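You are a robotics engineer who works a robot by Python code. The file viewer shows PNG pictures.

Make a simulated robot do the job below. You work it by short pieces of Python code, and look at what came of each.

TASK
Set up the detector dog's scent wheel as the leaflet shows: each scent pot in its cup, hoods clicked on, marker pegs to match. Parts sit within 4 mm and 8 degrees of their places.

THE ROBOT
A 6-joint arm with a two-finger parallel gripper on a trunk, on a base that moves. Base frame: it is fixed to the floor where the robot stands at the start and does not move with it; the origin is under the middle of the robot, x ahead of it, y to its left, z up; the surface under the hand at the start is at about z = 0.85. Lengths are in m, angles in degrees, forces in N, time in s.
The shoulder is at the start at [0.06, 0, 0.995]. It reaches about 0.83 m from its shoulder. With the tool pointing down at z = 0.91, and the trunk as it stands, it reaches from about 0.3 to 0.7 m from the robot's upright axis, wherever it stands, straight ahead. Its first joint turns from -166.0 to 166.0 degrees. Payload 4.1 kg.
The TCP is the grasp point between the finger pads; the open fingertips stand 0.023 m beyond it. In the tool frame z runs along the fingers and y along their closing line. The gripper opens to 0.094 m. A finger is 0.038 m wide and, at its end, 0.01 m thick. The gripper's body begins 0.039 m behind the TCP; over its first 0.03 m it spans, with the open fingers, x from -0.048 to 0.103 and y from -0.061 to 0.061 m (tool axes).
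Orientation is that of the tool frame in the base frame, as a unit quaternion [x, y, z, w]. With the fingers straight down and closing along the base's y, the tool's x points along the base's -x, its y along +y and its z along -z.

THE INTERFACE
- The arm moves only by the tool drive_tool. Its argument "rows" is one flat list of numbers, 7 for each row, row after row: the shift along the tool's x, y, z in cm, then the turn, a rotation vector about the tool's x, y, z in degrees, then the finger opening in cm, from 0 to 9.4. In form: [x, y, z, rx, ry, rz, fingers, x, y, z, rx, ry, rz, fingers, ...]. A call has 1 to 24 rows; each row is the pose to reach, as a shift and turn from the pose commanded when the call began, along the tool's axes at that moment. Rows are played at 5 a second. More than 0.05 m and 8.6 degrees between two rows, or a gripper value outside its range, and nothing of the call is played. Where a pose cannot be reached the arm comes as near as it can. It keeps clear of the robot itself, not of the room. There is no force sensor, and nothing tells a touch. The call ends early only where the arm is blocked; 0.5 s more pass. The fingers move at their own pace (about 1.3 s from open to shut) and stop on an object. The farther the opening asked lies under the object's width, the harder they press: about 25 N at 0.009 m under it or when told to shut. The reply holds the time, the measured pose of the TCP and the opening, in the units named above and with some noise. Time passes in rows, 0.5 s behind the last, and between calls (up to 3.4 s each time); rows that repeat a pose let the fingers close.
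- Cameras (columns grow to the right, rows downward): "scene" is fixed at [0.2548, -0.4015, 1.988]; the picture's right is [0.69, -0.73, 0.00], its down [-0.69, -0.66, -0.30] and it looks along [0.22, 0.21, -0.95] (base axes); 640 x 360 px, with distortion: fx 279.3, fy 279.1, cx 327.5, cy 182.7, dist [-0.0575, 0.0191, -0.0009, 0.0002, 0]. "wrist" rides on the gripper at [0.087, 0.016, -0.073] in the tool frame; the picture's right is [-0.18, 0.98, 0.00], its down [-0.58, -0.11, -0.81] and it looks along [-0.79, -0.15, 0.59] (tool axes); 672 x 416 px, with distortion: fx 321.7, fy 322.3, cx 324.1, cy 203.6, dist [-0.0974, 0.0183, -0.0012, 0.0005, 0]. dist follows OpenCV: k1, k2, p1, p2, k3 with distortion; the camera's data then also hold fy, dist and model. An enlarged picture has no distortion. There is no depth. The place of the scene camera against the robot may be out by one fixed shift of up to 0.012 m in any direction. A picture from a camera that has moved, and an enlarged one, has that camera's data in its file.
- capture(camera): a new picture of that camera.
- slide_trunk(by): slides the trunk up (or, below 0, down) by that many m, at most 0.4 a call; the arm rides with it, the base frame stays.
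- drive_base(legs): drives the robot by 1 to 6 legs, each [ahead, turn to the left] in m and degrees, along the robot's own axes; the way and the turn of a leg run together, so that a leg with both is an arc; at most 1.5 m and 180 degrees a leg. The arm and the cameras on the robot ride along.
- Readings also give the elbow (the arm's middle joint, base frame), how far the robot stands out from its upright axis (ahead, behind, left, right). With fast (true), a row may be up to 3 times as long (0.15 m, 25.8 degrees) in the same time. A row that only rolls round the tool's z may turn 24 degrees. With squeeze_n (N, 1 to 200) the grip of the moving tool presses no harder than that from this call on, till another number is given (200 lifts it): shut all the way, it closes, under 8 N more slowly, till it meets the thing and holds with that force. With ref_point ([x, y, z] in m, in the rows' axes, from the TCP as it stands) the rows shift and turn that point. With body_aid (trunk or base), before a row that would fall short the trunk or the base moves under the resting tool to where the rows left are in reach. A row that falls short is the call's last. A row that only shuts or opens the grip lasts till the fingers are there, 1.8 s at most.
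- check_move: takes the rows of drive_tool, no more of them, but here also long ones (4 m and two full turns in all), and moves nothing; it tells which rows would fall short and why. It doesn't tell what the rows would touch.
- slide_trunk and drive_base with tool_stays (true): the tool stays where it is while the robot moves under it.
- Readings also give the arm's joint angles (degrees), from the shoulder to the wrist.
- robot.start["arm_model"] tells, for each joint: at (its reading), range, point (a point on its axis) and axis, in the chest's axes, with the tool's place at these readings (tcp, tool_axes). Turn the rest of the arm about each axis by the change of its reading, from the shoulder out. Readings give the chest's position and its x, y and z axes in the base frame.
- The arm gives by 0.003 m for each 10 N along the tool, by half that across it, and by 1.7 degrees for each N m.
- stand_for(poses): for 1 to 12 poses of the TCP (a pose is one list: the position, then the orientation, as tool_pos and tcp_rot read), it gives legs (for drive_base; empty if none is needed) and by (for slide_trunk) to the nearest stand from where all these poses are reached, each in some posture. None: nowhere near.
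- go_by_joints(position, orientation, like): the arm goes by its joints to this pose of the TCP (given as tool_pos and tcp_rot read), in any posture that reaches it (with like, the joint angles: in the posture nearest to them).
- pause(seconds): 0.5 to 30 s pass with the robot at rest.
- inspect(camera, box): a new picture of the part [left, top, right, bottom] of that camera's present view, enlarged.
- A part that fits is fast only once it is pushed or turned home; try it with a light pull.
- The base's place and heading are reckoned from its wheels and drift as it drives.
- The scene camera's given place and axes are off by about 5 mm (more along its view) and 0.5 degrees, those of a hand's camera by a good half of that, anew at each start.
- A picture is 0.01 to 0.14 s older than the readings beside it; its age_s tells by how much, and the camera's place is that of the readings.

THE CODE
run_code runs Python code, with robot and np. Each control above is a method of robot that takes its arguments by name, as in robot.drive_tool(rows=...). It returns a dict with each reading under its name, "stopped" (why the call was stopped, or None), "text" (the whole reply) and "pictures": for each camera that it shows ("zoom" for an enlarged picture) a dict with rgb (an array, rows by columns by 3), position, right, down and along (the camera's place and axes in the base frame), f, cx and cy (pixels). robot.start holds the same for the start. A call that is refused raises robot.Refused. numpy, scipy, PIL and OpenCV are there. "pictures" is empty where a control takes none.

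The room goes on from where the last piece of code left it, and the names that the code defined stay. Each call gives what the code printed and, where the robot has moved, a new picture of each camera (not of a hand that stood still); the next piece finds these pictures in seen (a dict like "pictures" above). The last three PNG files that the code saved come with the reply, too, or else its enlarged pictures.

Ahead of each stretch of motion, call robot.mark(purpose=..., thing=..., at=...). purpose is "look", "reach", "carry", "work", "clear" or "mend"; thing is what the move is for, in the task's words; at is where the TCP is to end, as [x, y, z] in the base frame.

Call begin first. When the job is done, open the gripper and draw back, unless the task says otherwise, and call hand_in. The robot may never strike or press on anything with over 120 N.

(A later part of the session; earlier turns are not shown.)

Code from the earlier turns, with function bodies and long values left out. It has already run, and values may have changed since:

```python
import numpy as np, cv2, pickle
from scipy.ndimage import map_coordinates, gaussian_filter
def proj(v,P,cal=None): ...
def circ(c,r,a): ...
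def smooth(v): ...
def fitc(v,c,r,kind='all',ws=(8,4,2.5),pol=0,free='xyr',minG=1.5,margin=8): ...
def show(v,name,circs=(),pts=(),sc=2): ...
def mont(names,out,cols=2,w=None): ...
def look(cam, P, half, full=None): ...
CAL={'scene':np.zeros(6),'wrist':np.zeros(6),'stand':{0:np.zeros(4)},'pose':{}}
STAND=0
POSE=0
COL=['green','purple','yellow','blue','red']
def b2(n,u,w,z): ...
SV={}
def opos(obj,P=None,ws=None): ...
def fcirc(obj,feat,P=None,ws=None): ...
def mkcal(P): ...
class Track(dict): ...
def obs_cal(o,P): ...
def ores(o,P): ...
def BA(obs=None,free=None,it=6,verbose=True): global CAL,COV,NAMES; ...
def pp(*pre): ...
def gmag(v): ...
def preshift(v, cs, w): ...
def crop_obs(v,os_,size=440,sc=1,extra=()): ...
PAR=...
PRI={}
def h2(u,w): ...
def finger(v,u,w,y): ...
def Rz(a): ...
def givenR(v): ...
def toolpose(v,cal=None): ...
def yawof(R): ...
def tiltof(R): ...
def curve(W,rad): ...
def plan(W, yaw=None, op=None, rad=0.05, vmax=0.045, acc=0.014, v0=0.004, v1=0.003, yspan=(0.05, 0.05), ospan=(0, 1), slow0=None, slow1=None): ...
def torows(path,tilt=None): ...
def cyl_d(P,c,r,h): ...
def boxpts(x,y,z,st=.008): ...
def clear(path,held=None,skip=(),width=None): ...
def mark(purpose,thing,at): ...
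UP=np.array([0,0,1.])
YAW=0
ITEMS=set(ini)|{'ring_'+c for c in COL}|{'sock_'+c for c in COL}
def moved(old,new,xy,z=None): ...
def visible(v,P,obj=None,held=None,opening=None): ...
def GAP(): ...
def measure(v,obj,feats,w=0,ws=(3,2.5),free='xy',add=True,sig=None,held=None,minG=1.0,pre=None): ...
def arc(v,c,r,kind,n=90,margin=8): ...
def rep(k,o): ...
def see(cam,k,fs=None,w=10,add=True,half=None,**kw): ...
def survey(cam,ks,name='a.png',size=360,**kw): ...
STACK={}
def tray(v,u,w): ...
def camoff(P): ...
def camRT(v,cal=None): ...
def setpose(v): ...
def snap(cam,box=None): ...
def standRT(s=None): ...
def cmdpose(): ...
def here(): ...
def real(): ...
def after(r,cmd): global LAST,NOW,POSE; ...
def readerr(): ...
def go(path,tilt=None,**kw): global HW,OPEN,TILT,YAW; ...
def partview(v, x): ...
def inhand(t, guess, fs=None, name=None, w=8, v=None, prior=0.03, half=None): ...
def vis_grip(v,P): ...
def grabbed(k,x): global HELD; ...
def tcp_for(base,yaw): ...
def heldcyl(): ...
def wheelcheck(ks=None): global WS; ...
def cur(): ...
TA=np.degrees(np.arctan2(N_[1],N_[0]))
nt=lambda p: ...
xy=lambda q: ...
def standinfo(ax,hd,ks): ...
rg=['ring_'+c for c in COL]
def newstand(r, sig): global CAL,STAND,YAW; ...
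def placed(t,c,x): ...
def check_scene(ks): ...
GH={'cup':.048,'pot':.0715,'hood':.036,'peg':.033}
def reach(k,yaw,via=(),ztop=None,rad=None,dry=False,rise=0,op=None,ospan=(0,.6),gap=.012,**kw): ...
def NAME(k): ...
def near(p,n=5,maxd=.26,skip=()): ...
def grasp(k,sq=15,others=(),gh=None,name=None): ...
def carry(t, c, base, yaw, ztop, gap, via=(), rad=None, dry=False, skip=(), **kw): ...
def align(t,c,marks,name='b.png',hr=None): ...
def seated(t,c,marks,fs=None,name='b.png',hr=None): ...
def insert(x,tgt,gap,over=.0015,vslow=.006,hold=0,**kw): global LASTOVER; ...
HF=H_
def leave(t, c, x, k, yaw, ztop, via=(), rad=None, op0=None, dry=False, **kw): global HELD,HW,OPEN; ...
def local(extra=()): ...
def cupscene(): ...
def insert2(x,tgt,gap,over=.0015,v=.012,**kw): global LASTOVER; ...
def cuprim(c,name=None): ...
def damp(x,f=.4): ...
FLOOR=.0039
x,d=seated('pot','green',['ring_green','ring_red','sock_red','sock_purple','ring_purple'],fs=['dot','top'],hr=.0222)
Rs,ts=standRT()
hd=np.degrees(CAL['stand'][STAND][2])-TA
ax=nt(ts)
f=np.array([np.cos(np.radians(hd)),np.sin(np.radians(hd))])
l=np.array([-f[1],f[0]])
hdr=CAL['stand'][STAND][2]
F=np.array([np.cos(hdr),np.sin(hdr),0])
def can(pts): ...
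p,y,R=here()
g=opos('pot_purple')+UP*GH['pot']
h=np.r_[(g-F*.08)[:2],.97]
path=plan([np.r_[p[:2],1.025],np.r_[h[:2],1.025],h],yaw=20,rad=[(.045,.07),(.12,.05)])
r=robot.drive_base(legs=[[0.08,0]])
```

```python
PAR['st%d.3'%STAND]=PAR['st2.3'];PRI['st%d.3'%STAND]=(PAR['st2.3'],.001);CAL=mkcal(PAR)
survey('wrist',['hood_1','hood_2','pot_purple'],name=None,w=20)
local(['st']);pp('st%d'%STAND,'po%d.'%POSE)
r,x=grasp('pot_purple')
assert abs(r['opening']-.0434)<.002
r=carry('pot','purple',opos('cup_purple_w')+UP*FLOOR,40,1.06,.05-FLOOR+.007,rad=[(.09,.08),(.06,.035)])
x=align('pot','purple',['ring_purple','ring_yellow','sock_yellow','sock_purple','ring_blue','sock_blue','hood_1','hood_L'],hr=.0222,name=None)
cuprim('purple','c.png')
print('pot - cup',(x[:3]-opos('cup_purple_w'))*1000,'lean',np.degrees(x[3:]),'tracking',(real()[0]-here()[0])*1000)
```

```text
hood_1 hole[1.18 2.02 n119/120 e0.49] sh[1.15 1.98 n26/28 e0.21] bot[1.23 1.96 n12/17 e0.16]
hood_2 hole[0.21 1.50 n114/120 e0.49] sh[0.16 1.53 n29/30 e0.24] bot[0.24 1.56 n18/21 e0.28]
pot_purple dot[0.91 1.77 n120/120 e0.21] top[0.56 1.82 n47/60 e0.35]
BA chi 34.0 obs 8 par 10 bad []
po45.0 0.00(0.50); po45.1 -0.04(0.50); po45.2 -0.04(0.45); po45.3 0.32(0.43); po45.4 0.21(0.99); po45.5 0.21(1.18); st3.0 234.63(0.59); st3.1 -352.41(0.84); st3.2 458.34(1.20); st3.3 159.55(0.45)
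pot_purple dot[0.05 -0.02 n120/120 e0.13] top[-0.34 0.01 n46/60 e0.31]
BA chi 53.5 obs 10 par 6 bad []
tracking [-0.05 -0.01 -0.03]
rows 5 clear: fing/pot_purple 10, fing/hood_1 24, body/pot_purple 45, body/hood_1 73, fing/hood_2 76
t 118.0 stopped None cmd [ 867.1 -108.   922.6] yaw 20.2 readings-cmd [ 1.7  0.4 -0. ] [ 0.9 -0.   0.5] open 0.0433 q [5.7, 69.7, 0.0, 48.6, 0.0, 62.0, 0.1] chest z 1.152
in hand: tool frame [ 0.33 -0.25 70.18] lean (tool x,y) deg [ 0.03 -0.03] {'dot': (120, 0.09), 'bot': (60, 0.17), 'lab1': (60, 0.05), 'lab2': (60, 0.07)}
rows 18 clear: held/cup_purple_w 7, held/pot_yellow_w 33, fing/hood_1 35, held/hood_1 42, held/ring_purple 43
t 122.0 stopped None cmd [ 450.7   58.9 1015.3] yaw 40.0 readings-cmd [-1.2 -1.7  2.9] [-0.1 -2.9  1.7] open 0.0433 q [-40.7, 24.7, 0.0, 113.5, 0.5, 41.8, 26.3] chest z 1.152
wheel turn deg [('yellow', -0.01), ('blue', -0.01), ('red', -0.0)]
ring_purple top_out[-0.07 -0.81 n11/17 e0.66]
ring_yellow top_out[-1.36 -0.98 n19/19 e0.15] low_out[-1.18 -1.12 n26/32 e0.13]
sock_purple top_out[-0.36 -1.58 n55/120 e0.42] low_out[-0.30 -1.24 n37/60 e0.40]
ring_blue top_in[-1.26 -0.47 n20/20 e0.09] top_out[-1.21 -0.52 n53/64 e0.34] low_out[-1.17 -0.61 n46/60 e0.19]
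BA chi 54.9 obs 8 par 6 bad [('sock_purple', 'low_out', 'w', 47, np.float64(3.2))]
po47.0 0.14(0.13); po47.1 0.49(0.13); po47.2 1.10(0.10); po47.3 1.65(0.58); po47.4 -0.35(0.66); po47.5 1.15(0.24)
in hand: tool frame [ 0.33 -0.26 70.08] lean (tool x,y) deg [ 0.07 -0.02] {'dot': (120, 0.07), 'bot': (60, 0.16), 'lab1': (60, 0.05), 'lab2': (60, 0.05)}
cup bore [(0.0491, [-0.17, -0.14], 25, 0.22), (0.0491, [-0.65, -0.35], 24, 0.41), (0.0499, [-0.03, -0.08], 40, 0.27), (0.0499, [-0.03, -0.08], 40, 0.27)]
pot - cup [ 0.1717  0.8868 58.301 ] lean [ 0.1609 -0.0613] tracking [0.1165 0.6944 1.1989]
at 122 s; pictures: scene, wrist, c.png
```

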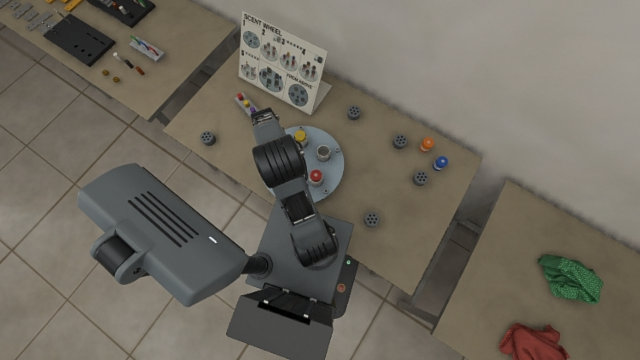

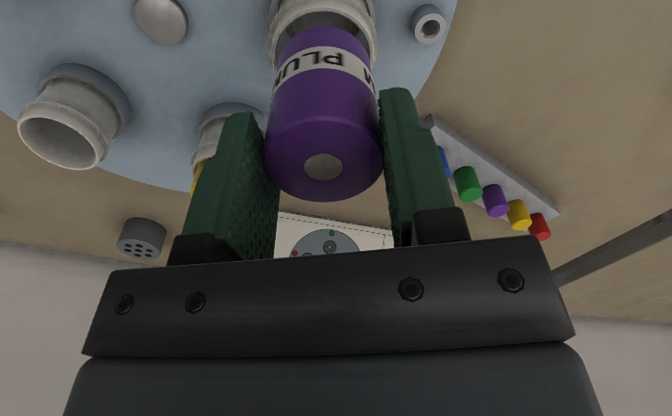

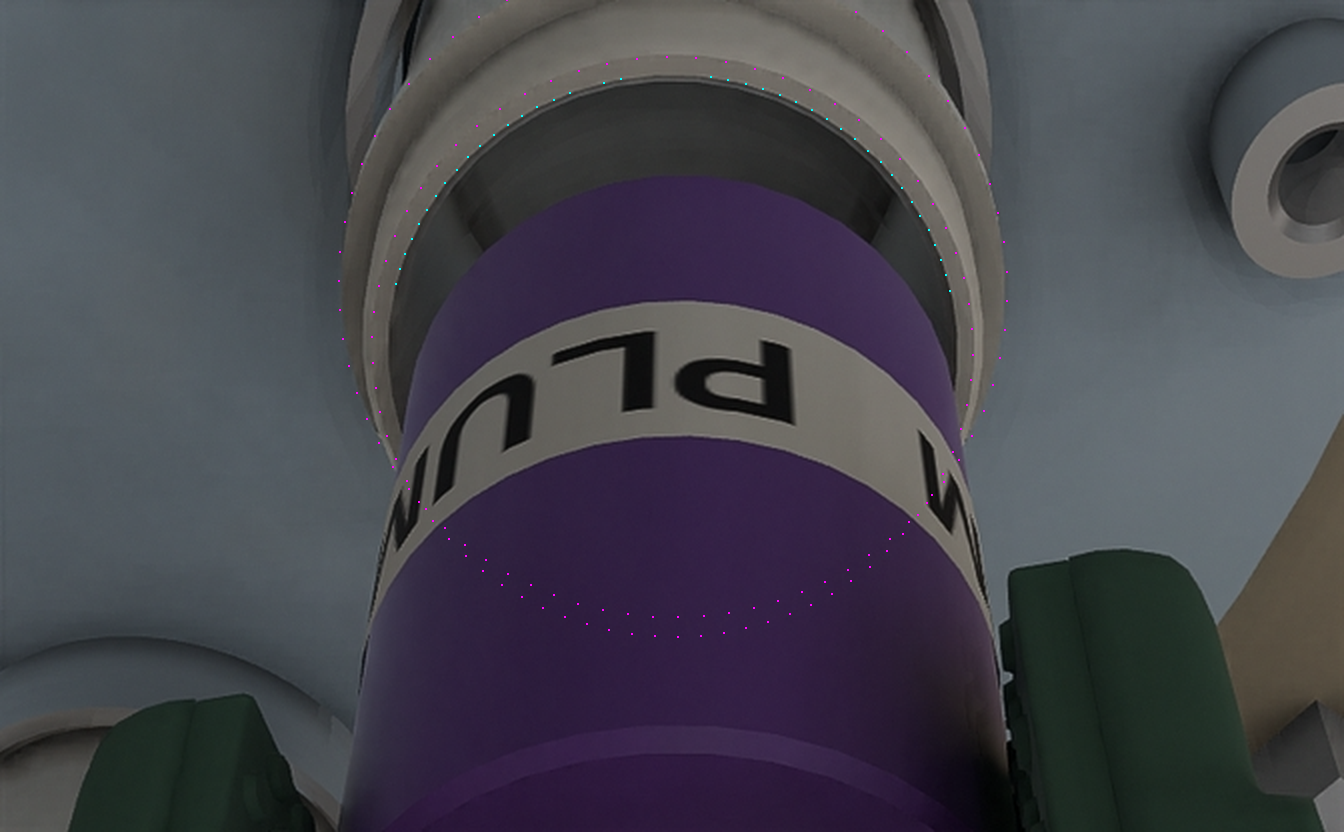

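```python
r=insert2(damp(x,.3),opos('cup_purple_w')+UP*FLOOR,.007,over=.001)
x,d=seated('pot','purple',['ring_purple','ring_blue','sock_purple','ring_yellow'],fs=['dot','top'],hr=.0222)
assert abs(d[2]-FLOOR)<.0012 and np.hypot(*d[:2])<.0025
r=leave('pot','purple',x,'pot_blue',0,1.025,rad=[(.045,.07),(.14,.05)])
```

```text
insert by [ -0.14  -0.68 -54.4 ] lean [ 0.16 -0.06]
t 124.1 stopped None cmd [450.6  58.2 959.9] yaw 40.0 readings-cmd [-1.3 -2.7  3.7] [-1.5 -1.7  2. ] open 0.0433 q [-40.8, 31.8, 0.0, 114.2, 0.5, 34.0, 26.2] chest z 1.152
ring_purple top_out[0.20 0.21 n57/57 e0.24] low_out[0.20 0.17 n31/51 e0.16]
ring_blue top_in[0.43 0.21 n25/25 e0.10] top_out[0.43 0.13 n64/64 e0.21] low_out[0.42 0.15 n48/60 e0.24]
sock_purple top_in[0.17 -0.02 n115/120 e0.22] top_out[0.16 -0.01 n116/120 e0.40] low_out[0.20 -0.02 n43/60 e0.12]
BA chi 4.7 obs 8 par 6 bad []
po48.0 -0.03(0.14); po48.1 -0.01(0.15); po48.2 2.27(0.14); po48.3 3.70(0.86); po48.4 0.36(1.03); po48.5 1.22(0.30)
in hand: tool frame [ 0.42 -0.5  70.33] lean (tool x,y) deg [-0.22  0.16] {'dot': (120, 0.19), 'top': (44, 0.3)}
part - place [-0.05  0.39  3.85] lean [-0.05  0.09]
rows 21 clear: fing/cup_purple_w 4, fing/pot_purple_w 9, fing/pot_blue 15, fing/pot_orange 33, fing/ring_purple 38
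t 125.2 stopped None cmd [450.6  58.2 959.9] yaw 40.0 readings-cmd [-1.4 -2.5  3.5] [-1.5 -1.6  1.8] open 0.0644 q [-40.8, 31.9, 0.0, 114.1, 0.5, 34.0, 26.3] chest z 1.152
t 129.9 stopped None cmd [ 900.9 -454.9  950.6] yaw 0.0 readings-cmd [1.9 2.7 1.3] [1.9 1.5 1.2] open 0.0644 q [38.1, 69.1, 0.0, 44.4, -0.2, 66.8, -11.9] chest z 1.152
at 130 s; pictures: scene, wrist, b.png
```

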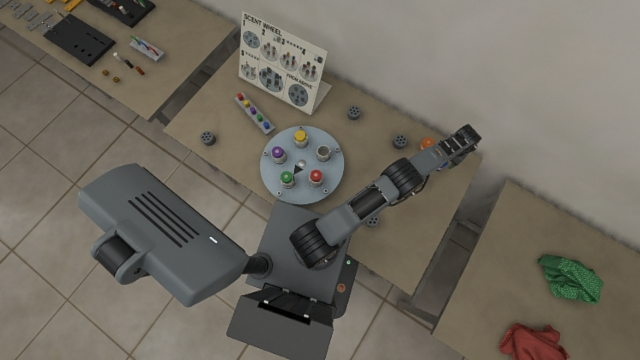

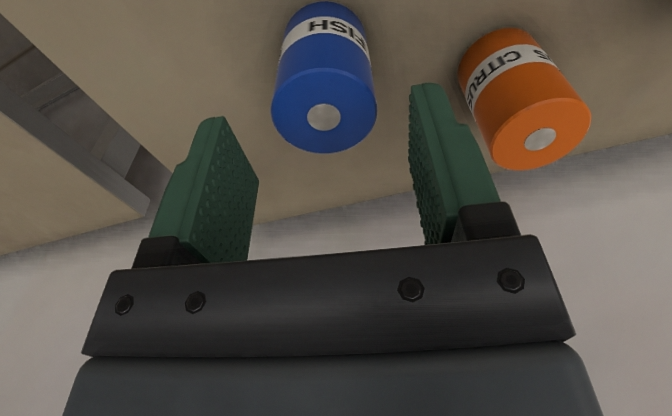

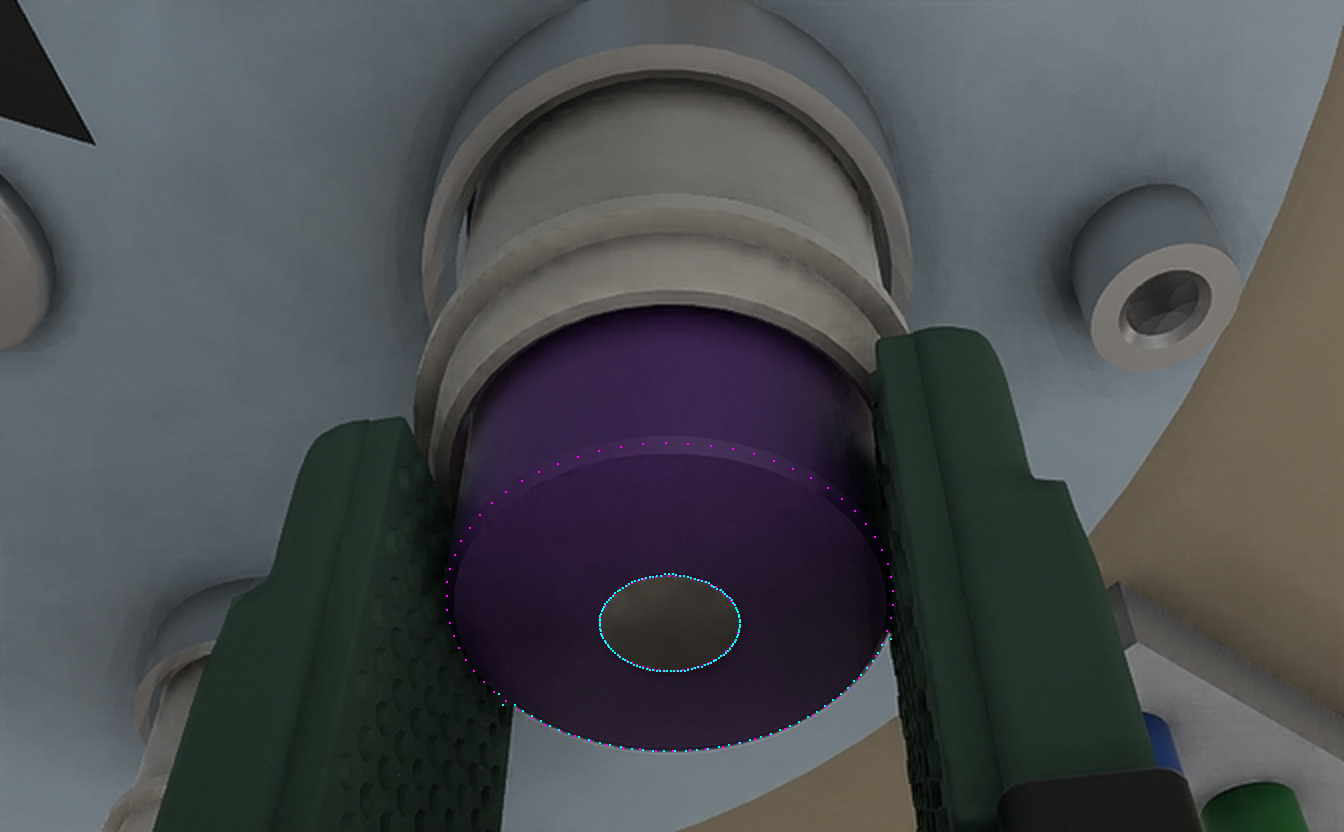

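```python
r,x=grasp('pot_blue',others=['pot_orange'])
assert abs(r['opening']-.0434)<.002
r=carry('pot','blue',opos('cup_blue_w')+UP*FLOOR,15,1.058,.05-FLOOR+.007,rad=[(.09,.07),(.07,.035)])
x=align('pot','blue',['ring_blue','sock_blue','ring_yellow','sock_yellow','hood_2','pot_orange','hood_1','hood_3'],hr=.0222,name=None)
cuprim('blue','c.png')
print('pot - cup',(x[:3]-opos('cup_blue_w'))*1000,'lean',np.degrees(x[3:]),'tracking',(real()[0]-here()[0])*1000)
```

```text
pot_blue dot[0.02 -0.25 n120/120 e0.09] top[-0.45 -0.13 n60/60 e0.34]
pot_orange dot[0.86 -0.43 n98/98 e0.08] top[0.59 -0.58 n23/26 e0.40]
BA chi 27.5 obs 4 par 6 bad []
tracking [-0.35  0.43  0.46]
rows 4 clear: fing/pot_blue 9, fing/pot_orange 23, body/pot_blue 45, body/pot_orange 46, fing/hood_3 57
t 132.4 stopped None cmd [ 901.3 -455.4  922.2] yaw 0.0 readings-cmd [2.4 0.1 0.6] [ 2.2 -0.1  1.4] open 0.043 q [38.2, 72.7, 0.0, 42.6, -0.3, 65.0, -11.9] chest z 1.152
in hand: tool frame [-0.07 -0.07 70.19] lean (tool x,y) deg [ 0.17 -0.21] {'dot': (120, 0.14), 'bot': (60, 0.12), 'lab1': (60, 0.05), 'lab2': (59, 0.07)}
rows 19 clear: held/cup_blue_w 7, fing/pot_orange 33, held/ring_blue 43, body/pot_orange 50, held/sock_blue 53
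t 136.6 stopped None cmd [ 585.8  -70.3 1015.3] yaw 15.0 readings-cmd [-1.1 -1.9  0.1] [-0.9 -2.3  1.5] open 0.043 q [-14.1, 21.6, 0.0, 118.9, 0.5, 39.9, 24.9] chest z 1.152
wheel turn deg [('green', 0.03), ('purple', 0.01)]
ring_blue top_out[1.48 -0.10 n14/17 e0.37]
sock_blue top_out[1.53 0.08 n21/21 e0.17]
ring_yellow top_out[0.93 -0.34 n23/24 e0.24] low_out[0.60 -0.37 n12/19 e0.36]
pot_orange top[6.88 -1.42 n21/23 e0.15]
hood_1 hole[3.04 0.99 n120/120 e0.20] sh[2.62 0.93 n56/60 e0.09] bot[2.59 0.91 n25/25 e0.14]
hood_3 hole[3.57 -0.55 n120/120 e0.14] sh[3.31 -0.37 n56/59 e0.11] bot[3.44 -0.26 n60/60 e0.13]
BA chi 28.5 obs 11 par 6 bad []
po52.0 -0.53(0.05); po52.1 0.43(0.03); po52.2 0.69(0.06); po52.3 -0.35(0.11); po52.4 4.90(0.21); po52.5 -3.18(0.10)
in hand: tool frame [-0.06 -0.06 70.12] lean (tool x,y) deg [ 0.15 -0.23] {'dot': (120, 0.09), 'bot': (60, 0.11), 'lab1': (60, 0.05), 'lab2': (59, 0.07)}
cup bore [(0.0491, [-0.03, -0.14], 32, 0.11), (0.0491, [-0.36, 0.4], 25, 0.46), (0.0499, [0.1, -0.13], 32, 0.17), (0.0499, [0.51, 0.12], 25, 0.43)]
pot - cup [-1.1893  0.2432 57.3298] lean [0.2408 0.1908] tracking [-0.8658  0.1284  0.2603]
at 137 s; pictures: scene, wrist, c.png
```

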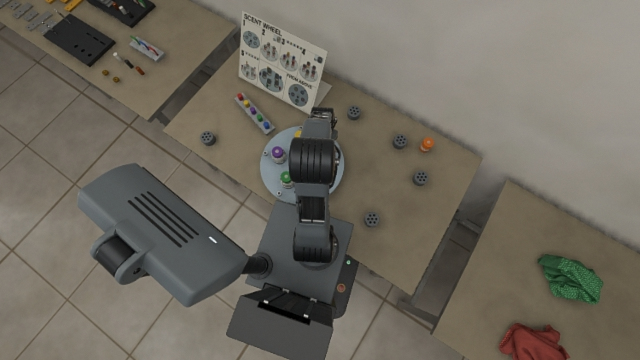

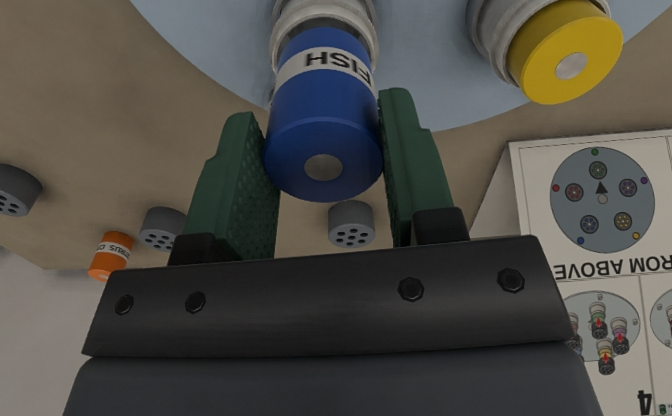

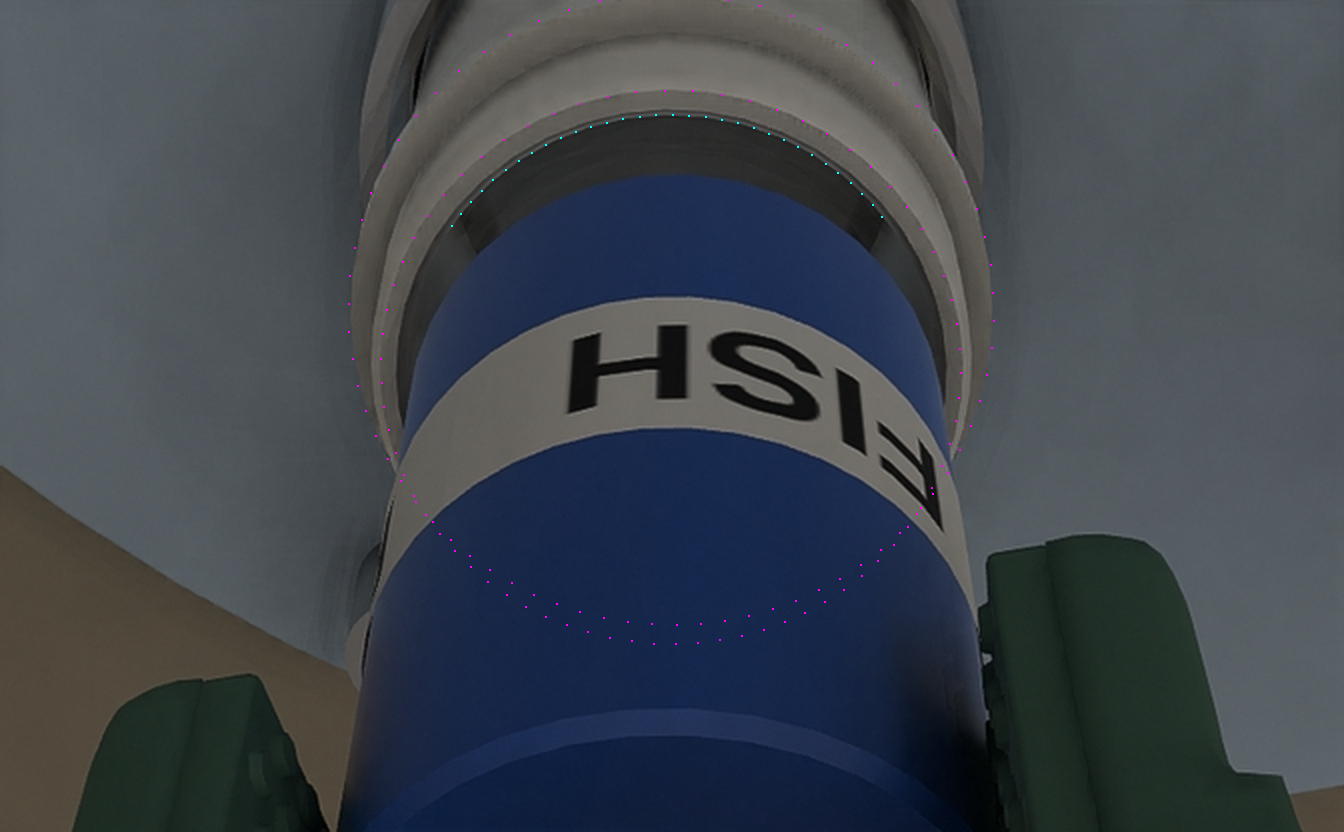

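```python
r=insert2(damp(x,.4),opos('cup_blue_w')+UP*FLOOR,.007,over=.001)
x,d=seated('pot','blue',['ring_blue','ring_yellow','hood_1','hood_3'],fs=['dot','top'],hr=.0222)
def holeang(v,c):
    g=smooth(v).mean(2);a=np.radians(np.arange(0,360,1.));s=0
    for r_ in(.0155,.017,.0185):
        q=proj(v,circ(c,r_,a));s=s+map_coordinates(g,[q[:,1],q[:,0]],order=1,mode='nearest')
    z=(-(s-s.mean())*np.exp(6j*a)).sum();return np.degrees(np.angle(z))/6%60
HA={k:holeang(SV[k],fcirc(k,'hole')[0]) for k in('hood_1','hood_2','hood_3','hood_4','hood_L')};print(HA)
src=np.array([(596,260),(735,315),(719,472),(571,509),(498,379)],np.float32);dst=np.array([opos('ring_'+c)[:2]*1000 for c in COL],np.float32)
Hm,_=cv2.findHomography(src,dst);tr=lambda p:cv2.perspectiveTransform(np.array([p],np.float32),Hm)[0]
print(tr(src)-dst,tr([(623,387)]),tr([(580,180),(809,268)]),opos('sock_green'),opos('sock_purple'))
for cen,hs in[((596,260),[(603,240),(617,255),(610,275),(590,281),(576,266),(582,246)]),((719,472),[(726,451),(741,467),(734,488),(713,493),(698,478),(705,457)]),((571,509),[(578,488),(591,504),(585,524),(565,529),(551,514),(557,493)])]:
    q=tr(hs)-tr([cen]);print(np.round(np.degrees(np.arctan2(q[:,1],q[:,0]))%60,1),np.hypot(*q.T).mean())
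```

```text
insert by [  0.84  -0.19 -53.43] lean [0.24 0.19]
t 138.5 stopped None cmd [586.7 -70.5 960.8] yaw 15.0 readings-cmd [-0.4  0.6  1.1] [ 0.5 -0.4  1.8] open 0.043 q [-14.1, 29.3, 0.0, 119.0, 0.6, 32.1, 24.8] chest z 1.152
ring_blue top_out[-1.23 -0.82 n56/57 e0.29]
ring_yellow top_out[-1.23 -1.07 n38/45 e0.21] low_out[-1.19 -1.09 n27/37 e0.14]
hood_1 bot[-1.81 -0.96 n52/52 e0.11]
hood_3 hole[-1.78 -0.15 n64/74 e0.08] sh[-1.89 -0.13 n32/35 e0.09] bot[-1.71 -0.31 n49/50 e0.18]
BA chi 3.6 obs 7 par 6 bad []
po53.0 0.54(0.05); po53.1 1.16(0.08); po53.2 2.14(0.11); po53.3 0.00(0.17); po53.4 4.90(0.33); po53.5 -2.84(0.18)
in hand: tool frame [ 0.08 -0.28 70.32] lean (tool x,y) deg [-0.12 -0.08] {'dot': (120, 0.23), 'top': (43, 0.22)}
part - place [1.08 0.72 4.15] lean [0.05 0.42]
{'hood_1': np.float64(59.19623415382044), 'hood_2': np.float64(22.255560798044957), 'hood_3': np.float64(15.192848066760321), 'hood_4': np.float64(13.990017239677606), 'hood_L': np.float64(20.391640077309315)}
[[ 0.0003 -0.0782]
 [ 0.0458  0.0634]
 [-0.0743 -0.0245]
 [ 0.0744 -0.0238]
 [-0.0461  0.0632]] [[497.1724 -28.0261]] [[339.6029 -56.8986]
 [420.899  113.1108]] [ 0.3389 -0.0575  0.8881] [0.4205 0.1131 0.8881]
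[38.1 38.  40.7 41.7 41.3 42.6] 15.955403
[39.4 39.3 41.2 42.  42.4 41.1] 16.08035
[39.1 40.5 41.9 41.  40.5 40.1] 15.997153
at 139 s; pictures: scene, wrist, b.png
```

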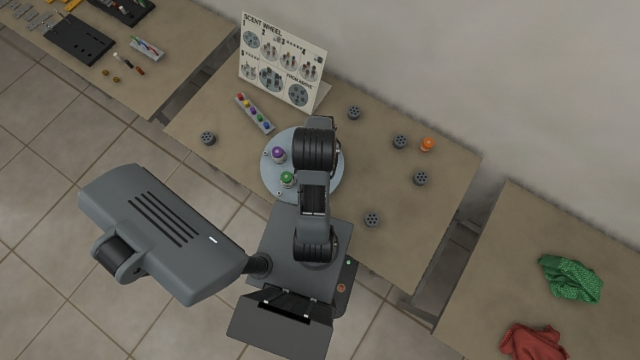

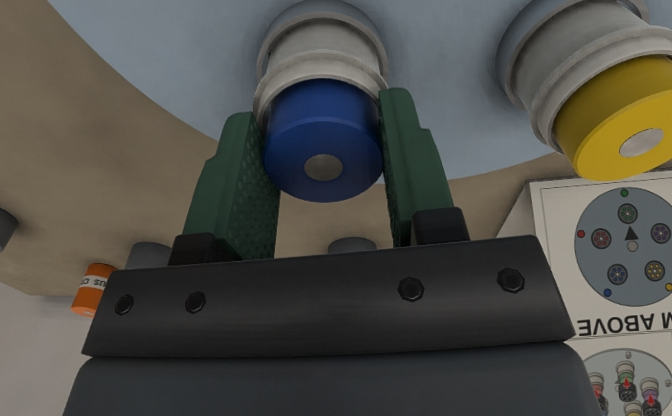

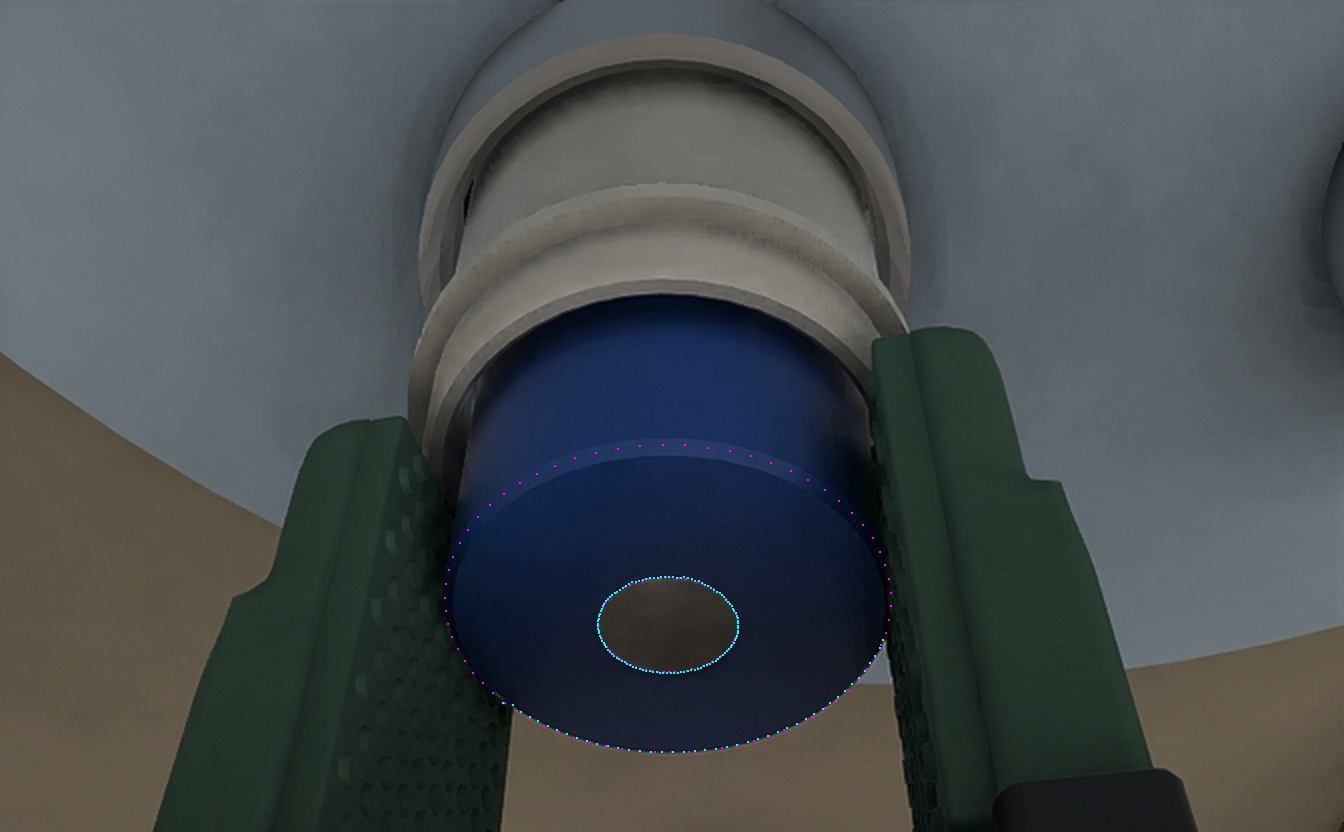

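```python
GH['hood']=.032
assert abs(d[2]-FLOOR)<.0012
r=leave('pot','blue',x,'hood_1',15,1.02,rad=[(.045,.07),(.14,.06)])
def potscene():
    ims=[]
    for c in COL:
        k='pot_%s_w'%c;kc='cup_%s_w'%c
        if 'hood_%s_w'%c in ITEMS: continue
        PAR[k+'.z']=PAR['W.z']+FLOOR
        v=look('scene',opos(k)+UP*.03,.05);o=measure(v,k,['dot'],w=12,add=False)
        if o and len(o[0]['pts'])>100: PAR[k+'.x']+=o[0]['d'][0];PAR[k+'.y']+=o[0]['d'][1]
        o2=measure(v,kc,['rimn','beadlo'],w=0,ws=(4,3,2.5),add=False)
        print(c,'pot off ring',np.round((opos(k)-opos('ring_'+c))[:2]*1000,2),len(o),'cup off ring',[np.round((opos(kc)+q['d']-opos('ring_'+c))[:2]*1000,2).tolist() for q in o2]);ims.append(crop_obs(v,o+o2,300))
    mont(ims,'c.png',5)
wheelcheck();potscene()
```

```text
rows 15 clear: fing/cup_blue_w 4, fing/pot_blue_w 9, fing/hood_1 14, fing/ring_blue 39, fing/cup_yellow_w 40
t 139.5 stopped None cmd [586.7 -70.5 960.8] yaw 15.0 readings-cmd [-0.4  0.6  1. ] [ 0.4 -0.4  1.8] open 0.064 q [-14.1, 29.3, 0.0, 119.0, 0.6, 32.1, 24.8] chest z 1.152
t 142.9 stopped None cmd [838.4 -19.  922.3] yaw 15.0 readings-cmd [0.4 1.  1.9] [0.1 0.9 1.8] open 0.0784 q [-2.9, 73.1, 0.0, 41.7, 0.0, 65.6, 14.0] chest z 1.152
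wheel turn deg [('green', 0.03), ('purple', 0.01), ('yellow', -0.01)]
green pot off ring [0.78 0.69] 1 cup off ring [[0.75, 0.55], [0.96, 0.98]]
purple pot off ring [-0.1   0.73] 1 cup off ring [[0.28, 0.86], [0.58, 1.55]]
yellow pot off ring [ 0.35 -0.59] 1 cup off ring [[0.54, -0.06], [0.56, -0.2]]
blue pot off ring [1.08 0.72] 0 cup off ring []
red pot off ring [2.04 0.12] 1 cup off ring [[1.22, 0.26]]
at 143 s; pictures: scene, wrist, c.png
```

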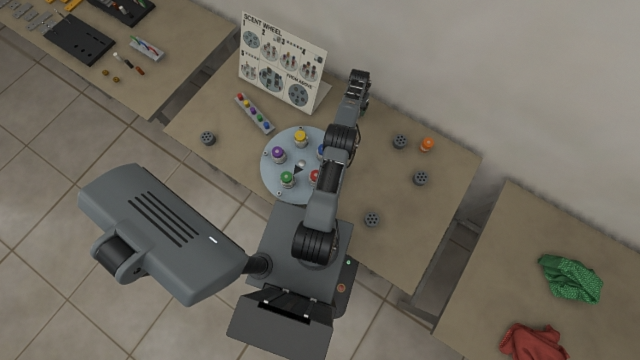

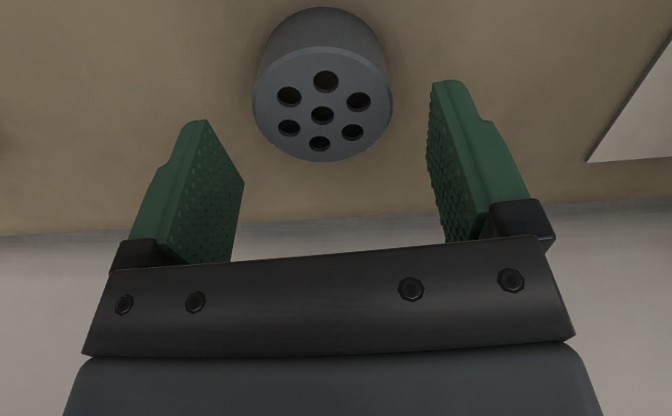

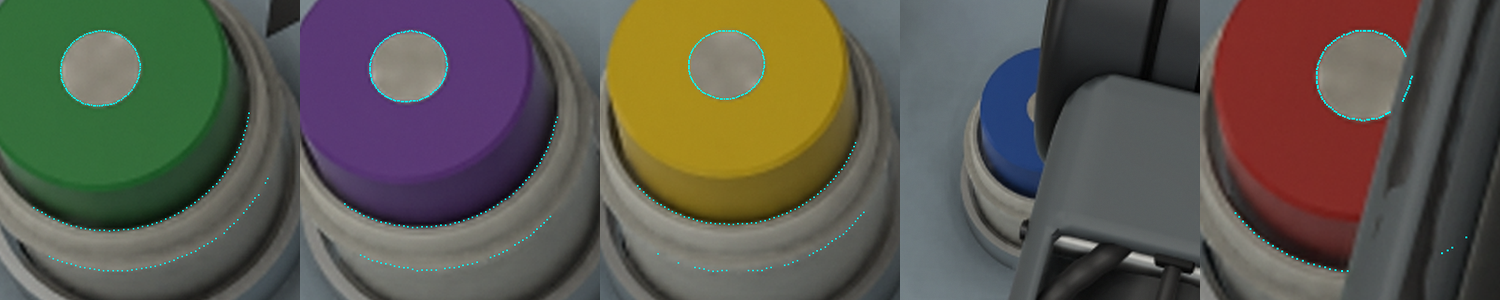

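```python
HF['hood']=['hole','sh','bot'];SEAT=.0418
r,x=grasp('hood_1',sq=25,name='b.png')
def holeturn(x,v):
    pv=partview(v,x);a=holeang(pv,np.array([0,0,PAR['hood.h']]));return (40.6-a+30)%60-30
v=look('wrist',x[:3]+UP*.018,.042);dy=holeturn(x,v);print('turn needed',dy)
assert abs(r['opening']-.058)<.004
```

```text
hood_1 hole[-0.79 -0.90 n120/120 e0.18] sh[-0.45 -0.94 n55/60 e0.42] bot[-0.20 -0.77 n54/60 e0.25]
BA chi 8.2 obs 3 par 6 bad []
tracking [-0.07  0.84  1.04]
rows 4 clear: fing/hood_1 9, body/hood_1 34, body/wheel 64, fing/wheel 138
t 144.9 stopped None cmd [838.5 -19.9 883.1] yaw 15.0 readings-cmd [-0.3  0.6  1.7] [-0.8  0.7  0.8] open 0.0576 q [-2.9, 78.0, 0.0, 39.1, 0.0, 63.2, 13.9] chest z 1.152
in hand: tool frame [-0.78 -0.27 30.98] lean (tool x,y) deg [ 0.17 -0.1 ] {'hole': (120, 0.13), 'sh': (56, 0.12), 'bot': (58, 0.08)}
turn needed -18.524511147969648
at 145 s; pictures: scene, wrist, b.png
```

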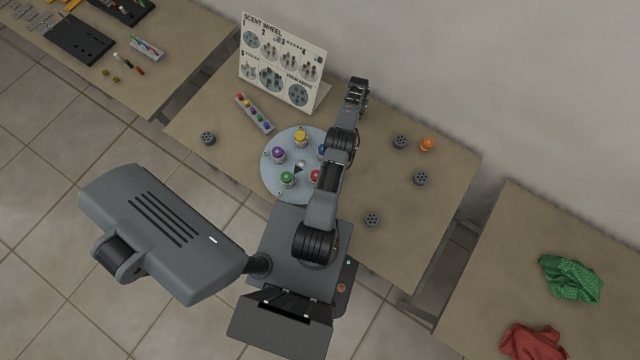

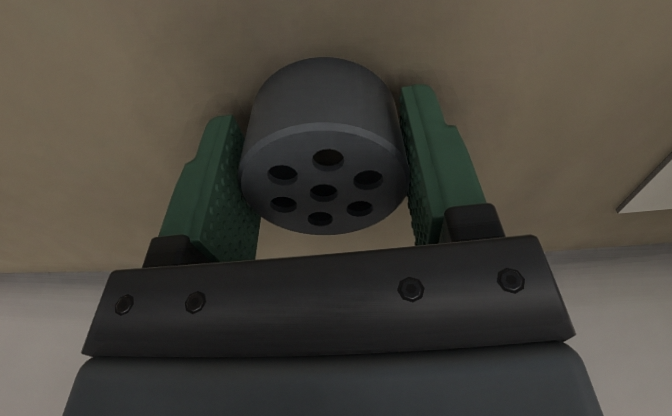

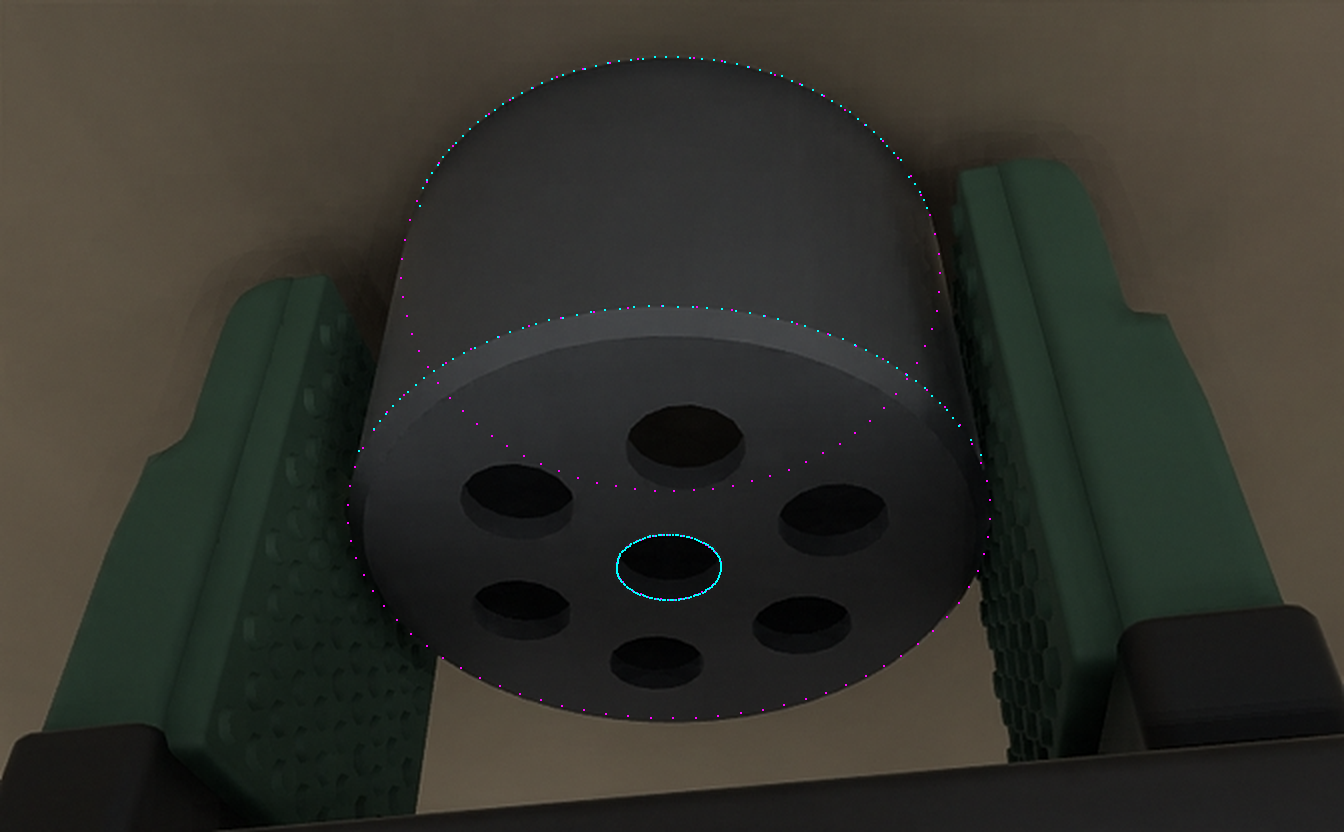

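```python
lib=r'''
def cupneck(c,name=None):
    # the cup's place from its rim and bead, seen past the held hood
    k='cup_%s_w'%c;cc=opos(k);v=look('wrist',cc+UP*.047,.038);res=[];pts=[]
    for nm,z,r_,kind,pol in(('rim in',.0499,.0238,(-35,35),1),('bead',.0393,.0285,(-85,85),0),('bore',.0491,.0229,(-35,35),1)):
        a=arc(v,cc+UP*z,r_,kind,120);P=circ(cc+UP*z,r_,a);H=heldcyl()
        ok=visible(v,P,k,(H[0],H[1]-.001,H[2]))
        if ok.sum()<15: continue
        xx,p_,e=fitc(v,cc+UP*z,r_,a[ok],(6,3,2.5),pol,'xy',minG=.7);res.append((nm,np.round((xx[:2]-cc[:2])*1000,2).tolist(),len(p_),int(ok.sum()),round(float(e),2)));pts.append(p_)
    print('cup',res)
    if name: show(v,name,[np.r_[cc+UP*.0499,.025],np.r_[cc+UP*.0419,.0286]],pts)
    return res
'''
open('lib13.py','w').write(lib);exec(lib)
STACK.update({'cup_%s_w'%c:('ring_'+c,'pot_%s_w'%c) for c in COL})
r=carry('hood','yellow',opos('cup_yellow_w')+UP*SEAT,YAW+dy,1.035,.075-SEAT,rad=[(.09,.06),(.06,.035)])
x=align('hood','yellow',['ring_yellow','sock_yellow','ring_blue','sock_blue','hood_2','pot_orange','peg_blue','hood_3'],hr=.029,name='b.png')
cupneck('yellow','c.png')
print('hood - cup',(x[:3]-opos('cup_yellow_w'))*1000,'lean',np.degrees(x[3:]),'tracking',(real()[0]-here()[0])*1000)
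```

```text
rows 15 clear: held/pot_yellow_w 10, fing/pot_yellow_w 16, held/cup_yellow_w 25, fing/cup_yellow_w 33, fing/pot_blue_w 52
t 148.4 stopped None cmd [564.2  42.7 994.1] yaw -3.5 readings-cmd [-1.3 -1.1  1.7] [-1.2 -1.8  1.3] open 0.0575 q [-26.9, 33.4, 0.0, 103.4, 0.1, 43.5, 56.2] chest z 1.152
wheel turn deg [('green', 0.03), ('purple', 0.01), ('blue', -0.02), ('red', -0.0)]
ring_yellow top_out[-0.29 -0.03 n24/33 e0.46]
sock_yellow low_out[-0.51 -0.19 n40/40 e0.13]
ring_blue top_out[-0.99 1.00 n37/45 e0.32] low_out[-0.96 0.97 n47/53 e0.21]
hood_3 hole[4.68 -3.02 n120/120 e0.38]
BA chi 66.0 obs 5 par 6 bad [('hood_3', 'hole', 'w', 57, np.float64(19.4))]
BA chi 5.8 obs 4 par 6 bad []
po57.0 0.01(0.17); po57.1 0.44(0.15); po57.2 1.06(0.14); po57.3 -3.85(0.67); po57.4 0.22(0.96); po57.5 2.49(0.39)
in hand: tool frame [-0.83 -0.29 30.99] lean (tool x,y) deg [ 0.19 -0.07] {'hole': (120, 0.12), 'sh': (56, 0.13), 'bot': (58, 0.14)}
cup [('rim in', [0.07, 0.02], 60, 60, 0.1), ('bead', [0.09, 0.03], 53, 60, 0.34), ('bore', [-0.47, 0.16], 60, 60, 0.43)]
hood - cup [ 0.0814  0.2361 76.1166] lean [-0.1602 -0.1859] tracking [0.0437 0.3767 1.1262]
at 148 s; pictures: scene, wrist, a.png, b.png, c.png
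```

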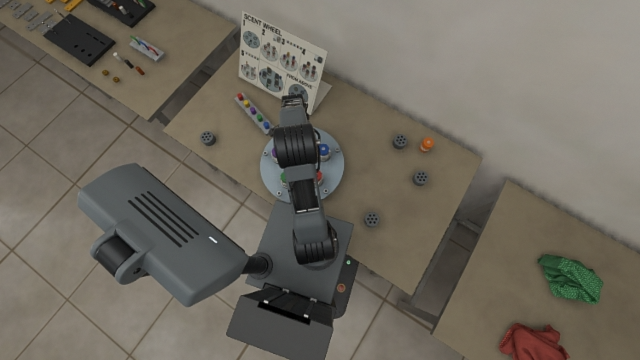

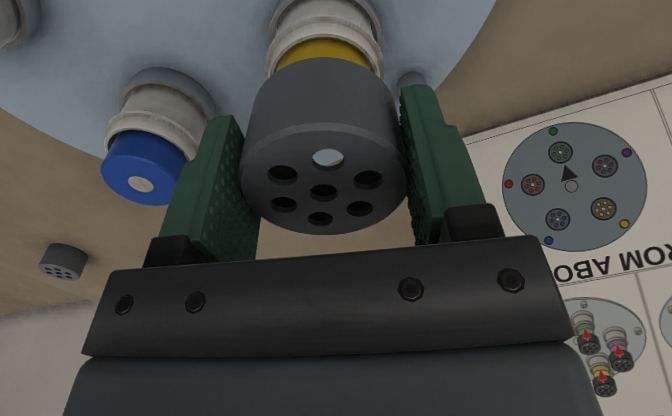

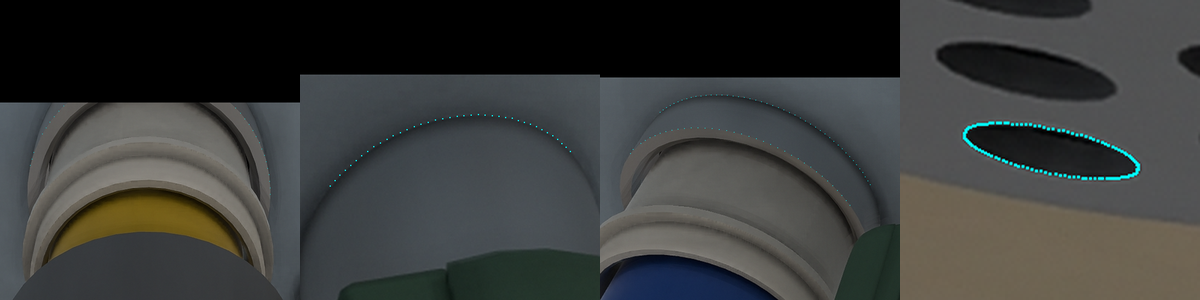

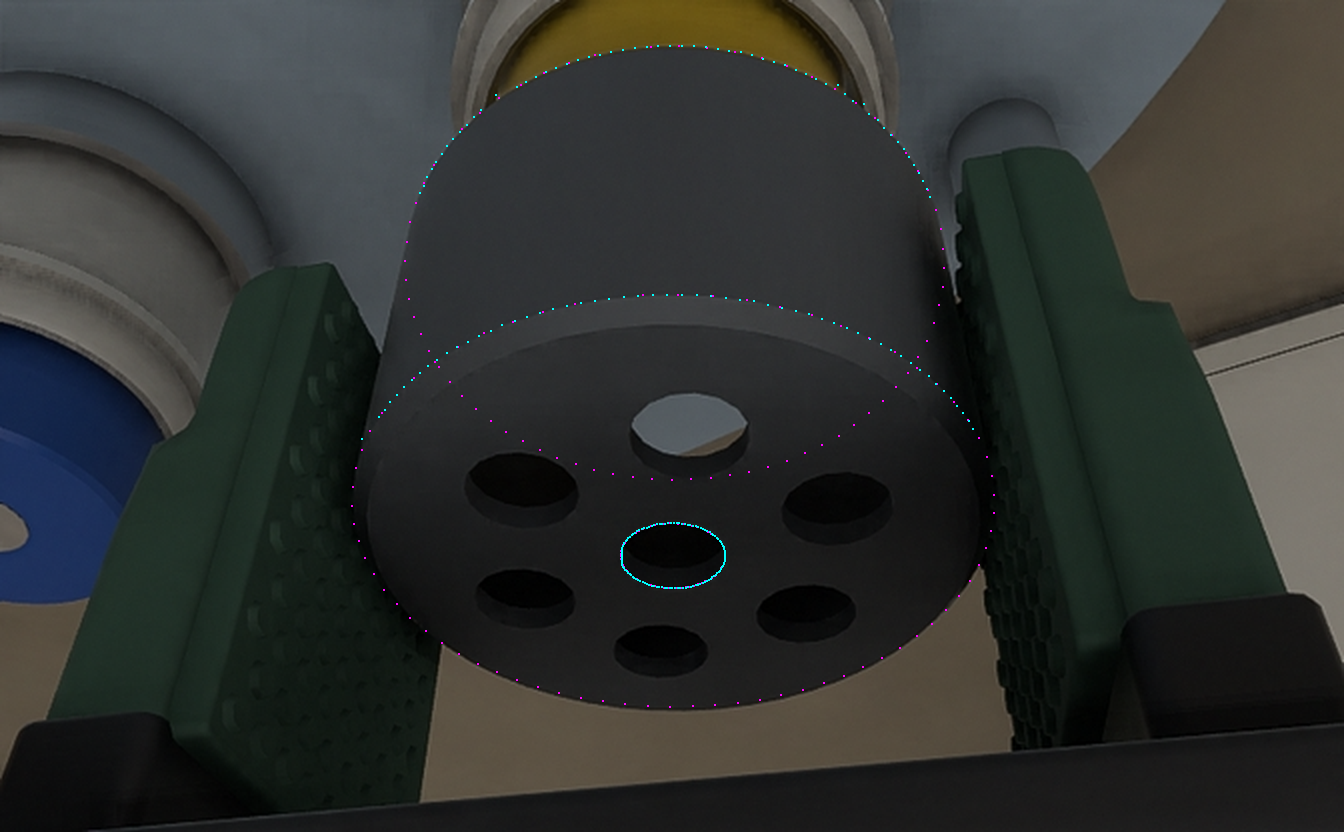

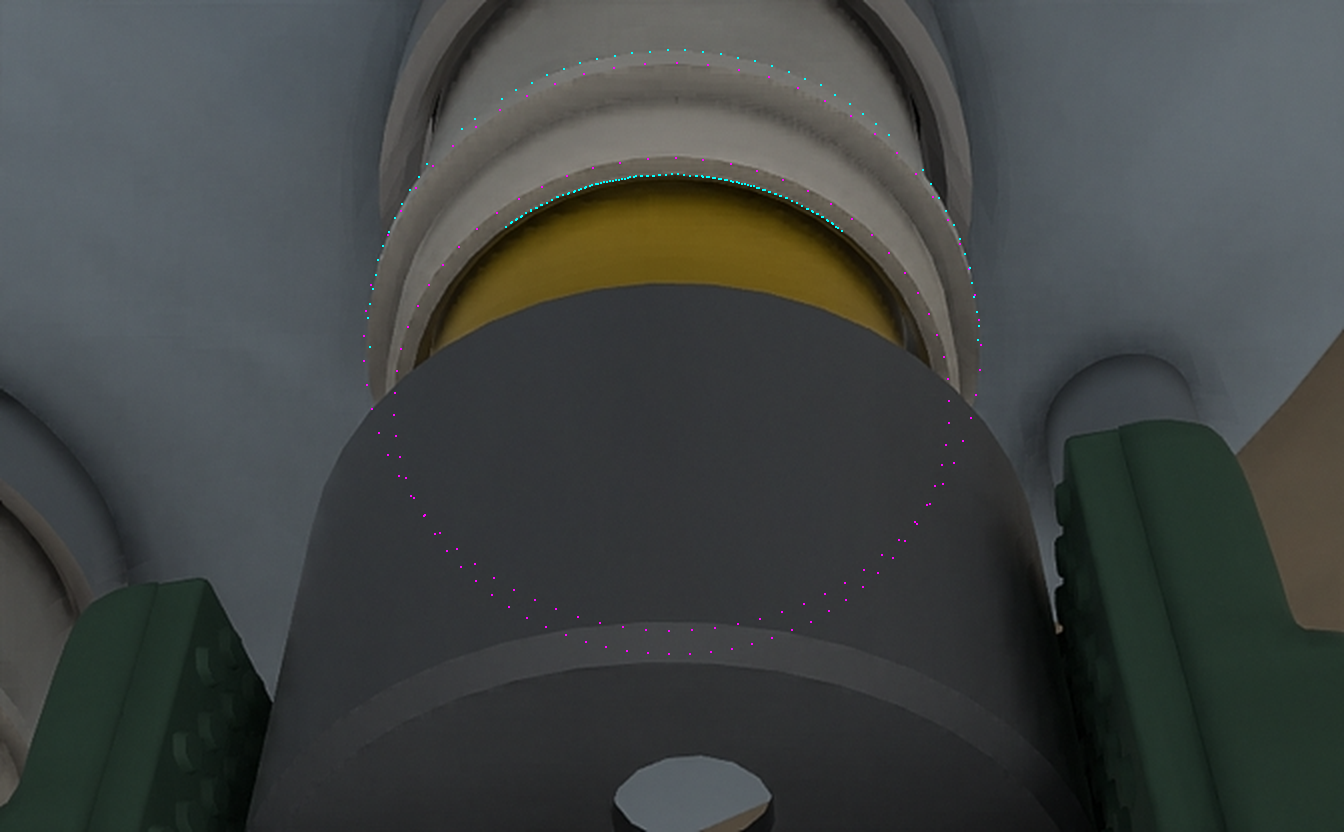

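```python
def press(x,tgt,over,lead=.02,hold=1):
    global LASTOVER
    LASTOVER=over
    p,y,R=here();d=tgt-x[:3];end=p+d-UP*over;print('press by',np.round(d*1000,2),'lean',np.round(np.degrees(x[3:]),2))
    assert np.hypot(*d[:2])<.004
    path=plan([np.r_[end[:2],p[2]-.005],end],rad=.003,vmax=.009,acc=.004,v0=.003,v1=.0015,slow1=(over+.011,.004))
    path+=[path[-1]]*hold
    return go(path)
mark('work','hood',tcp_for(opos('cup_yellow_w')+UP*SEAT,YAW))
r=press(damp(x),opos('cup_yellow_w')+UP*SEAT,.005)
x,d=seated('hood','yellow',['ring_yellow','ring_blue','sock_yellow','sock_blue'],hr=.029)
```

```text
press by [ -0.06  -0.09 -34.32] lean [-0.16 -0.19]
t 150.3 stopped None cmd [564.1  42.6 954.7] yaw -3.5 readings-cmd [-0.7  0.8  7.2] [-1.6 -1.5  7.2] open 0.0575 q [-26.9, 37.9, 0.0, 103.2, 0.1, 39.2, 56.2] chest z 1.1525
ring_yellow top_out[-0.04 -0.46 n53/57 e0.18] low_out[-0.06 -0.43 n36/60 e0.16]
ring_blue top_out[-0.03 -0.43 n42/44 e0.13] low_out[-0.05 -0.42 n43/43 e0.12]
BA chi 2.2 obs 4 par 6 bad []
po58.0 -0.12(0.25); po58.1 0.69(0.24); po58.2 6.17(0.26); po58.3 -2.53(1.57); po58.4 -0.66(1.81); po58.5 2.84(0.63)
in hand: tool frame [-0.85 -0.29 31.03] lean (tool x,y) deg [ 0.19 -0.09] {'hole': (120, 0.1), 'sh': (57, 0.13), 'bot': (60, 0.08)}
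part - place [ 0.39  0.29 41.92] lean [-0.07 -0.24]
at 150 s; pictures: scene, wrist, b.png
```

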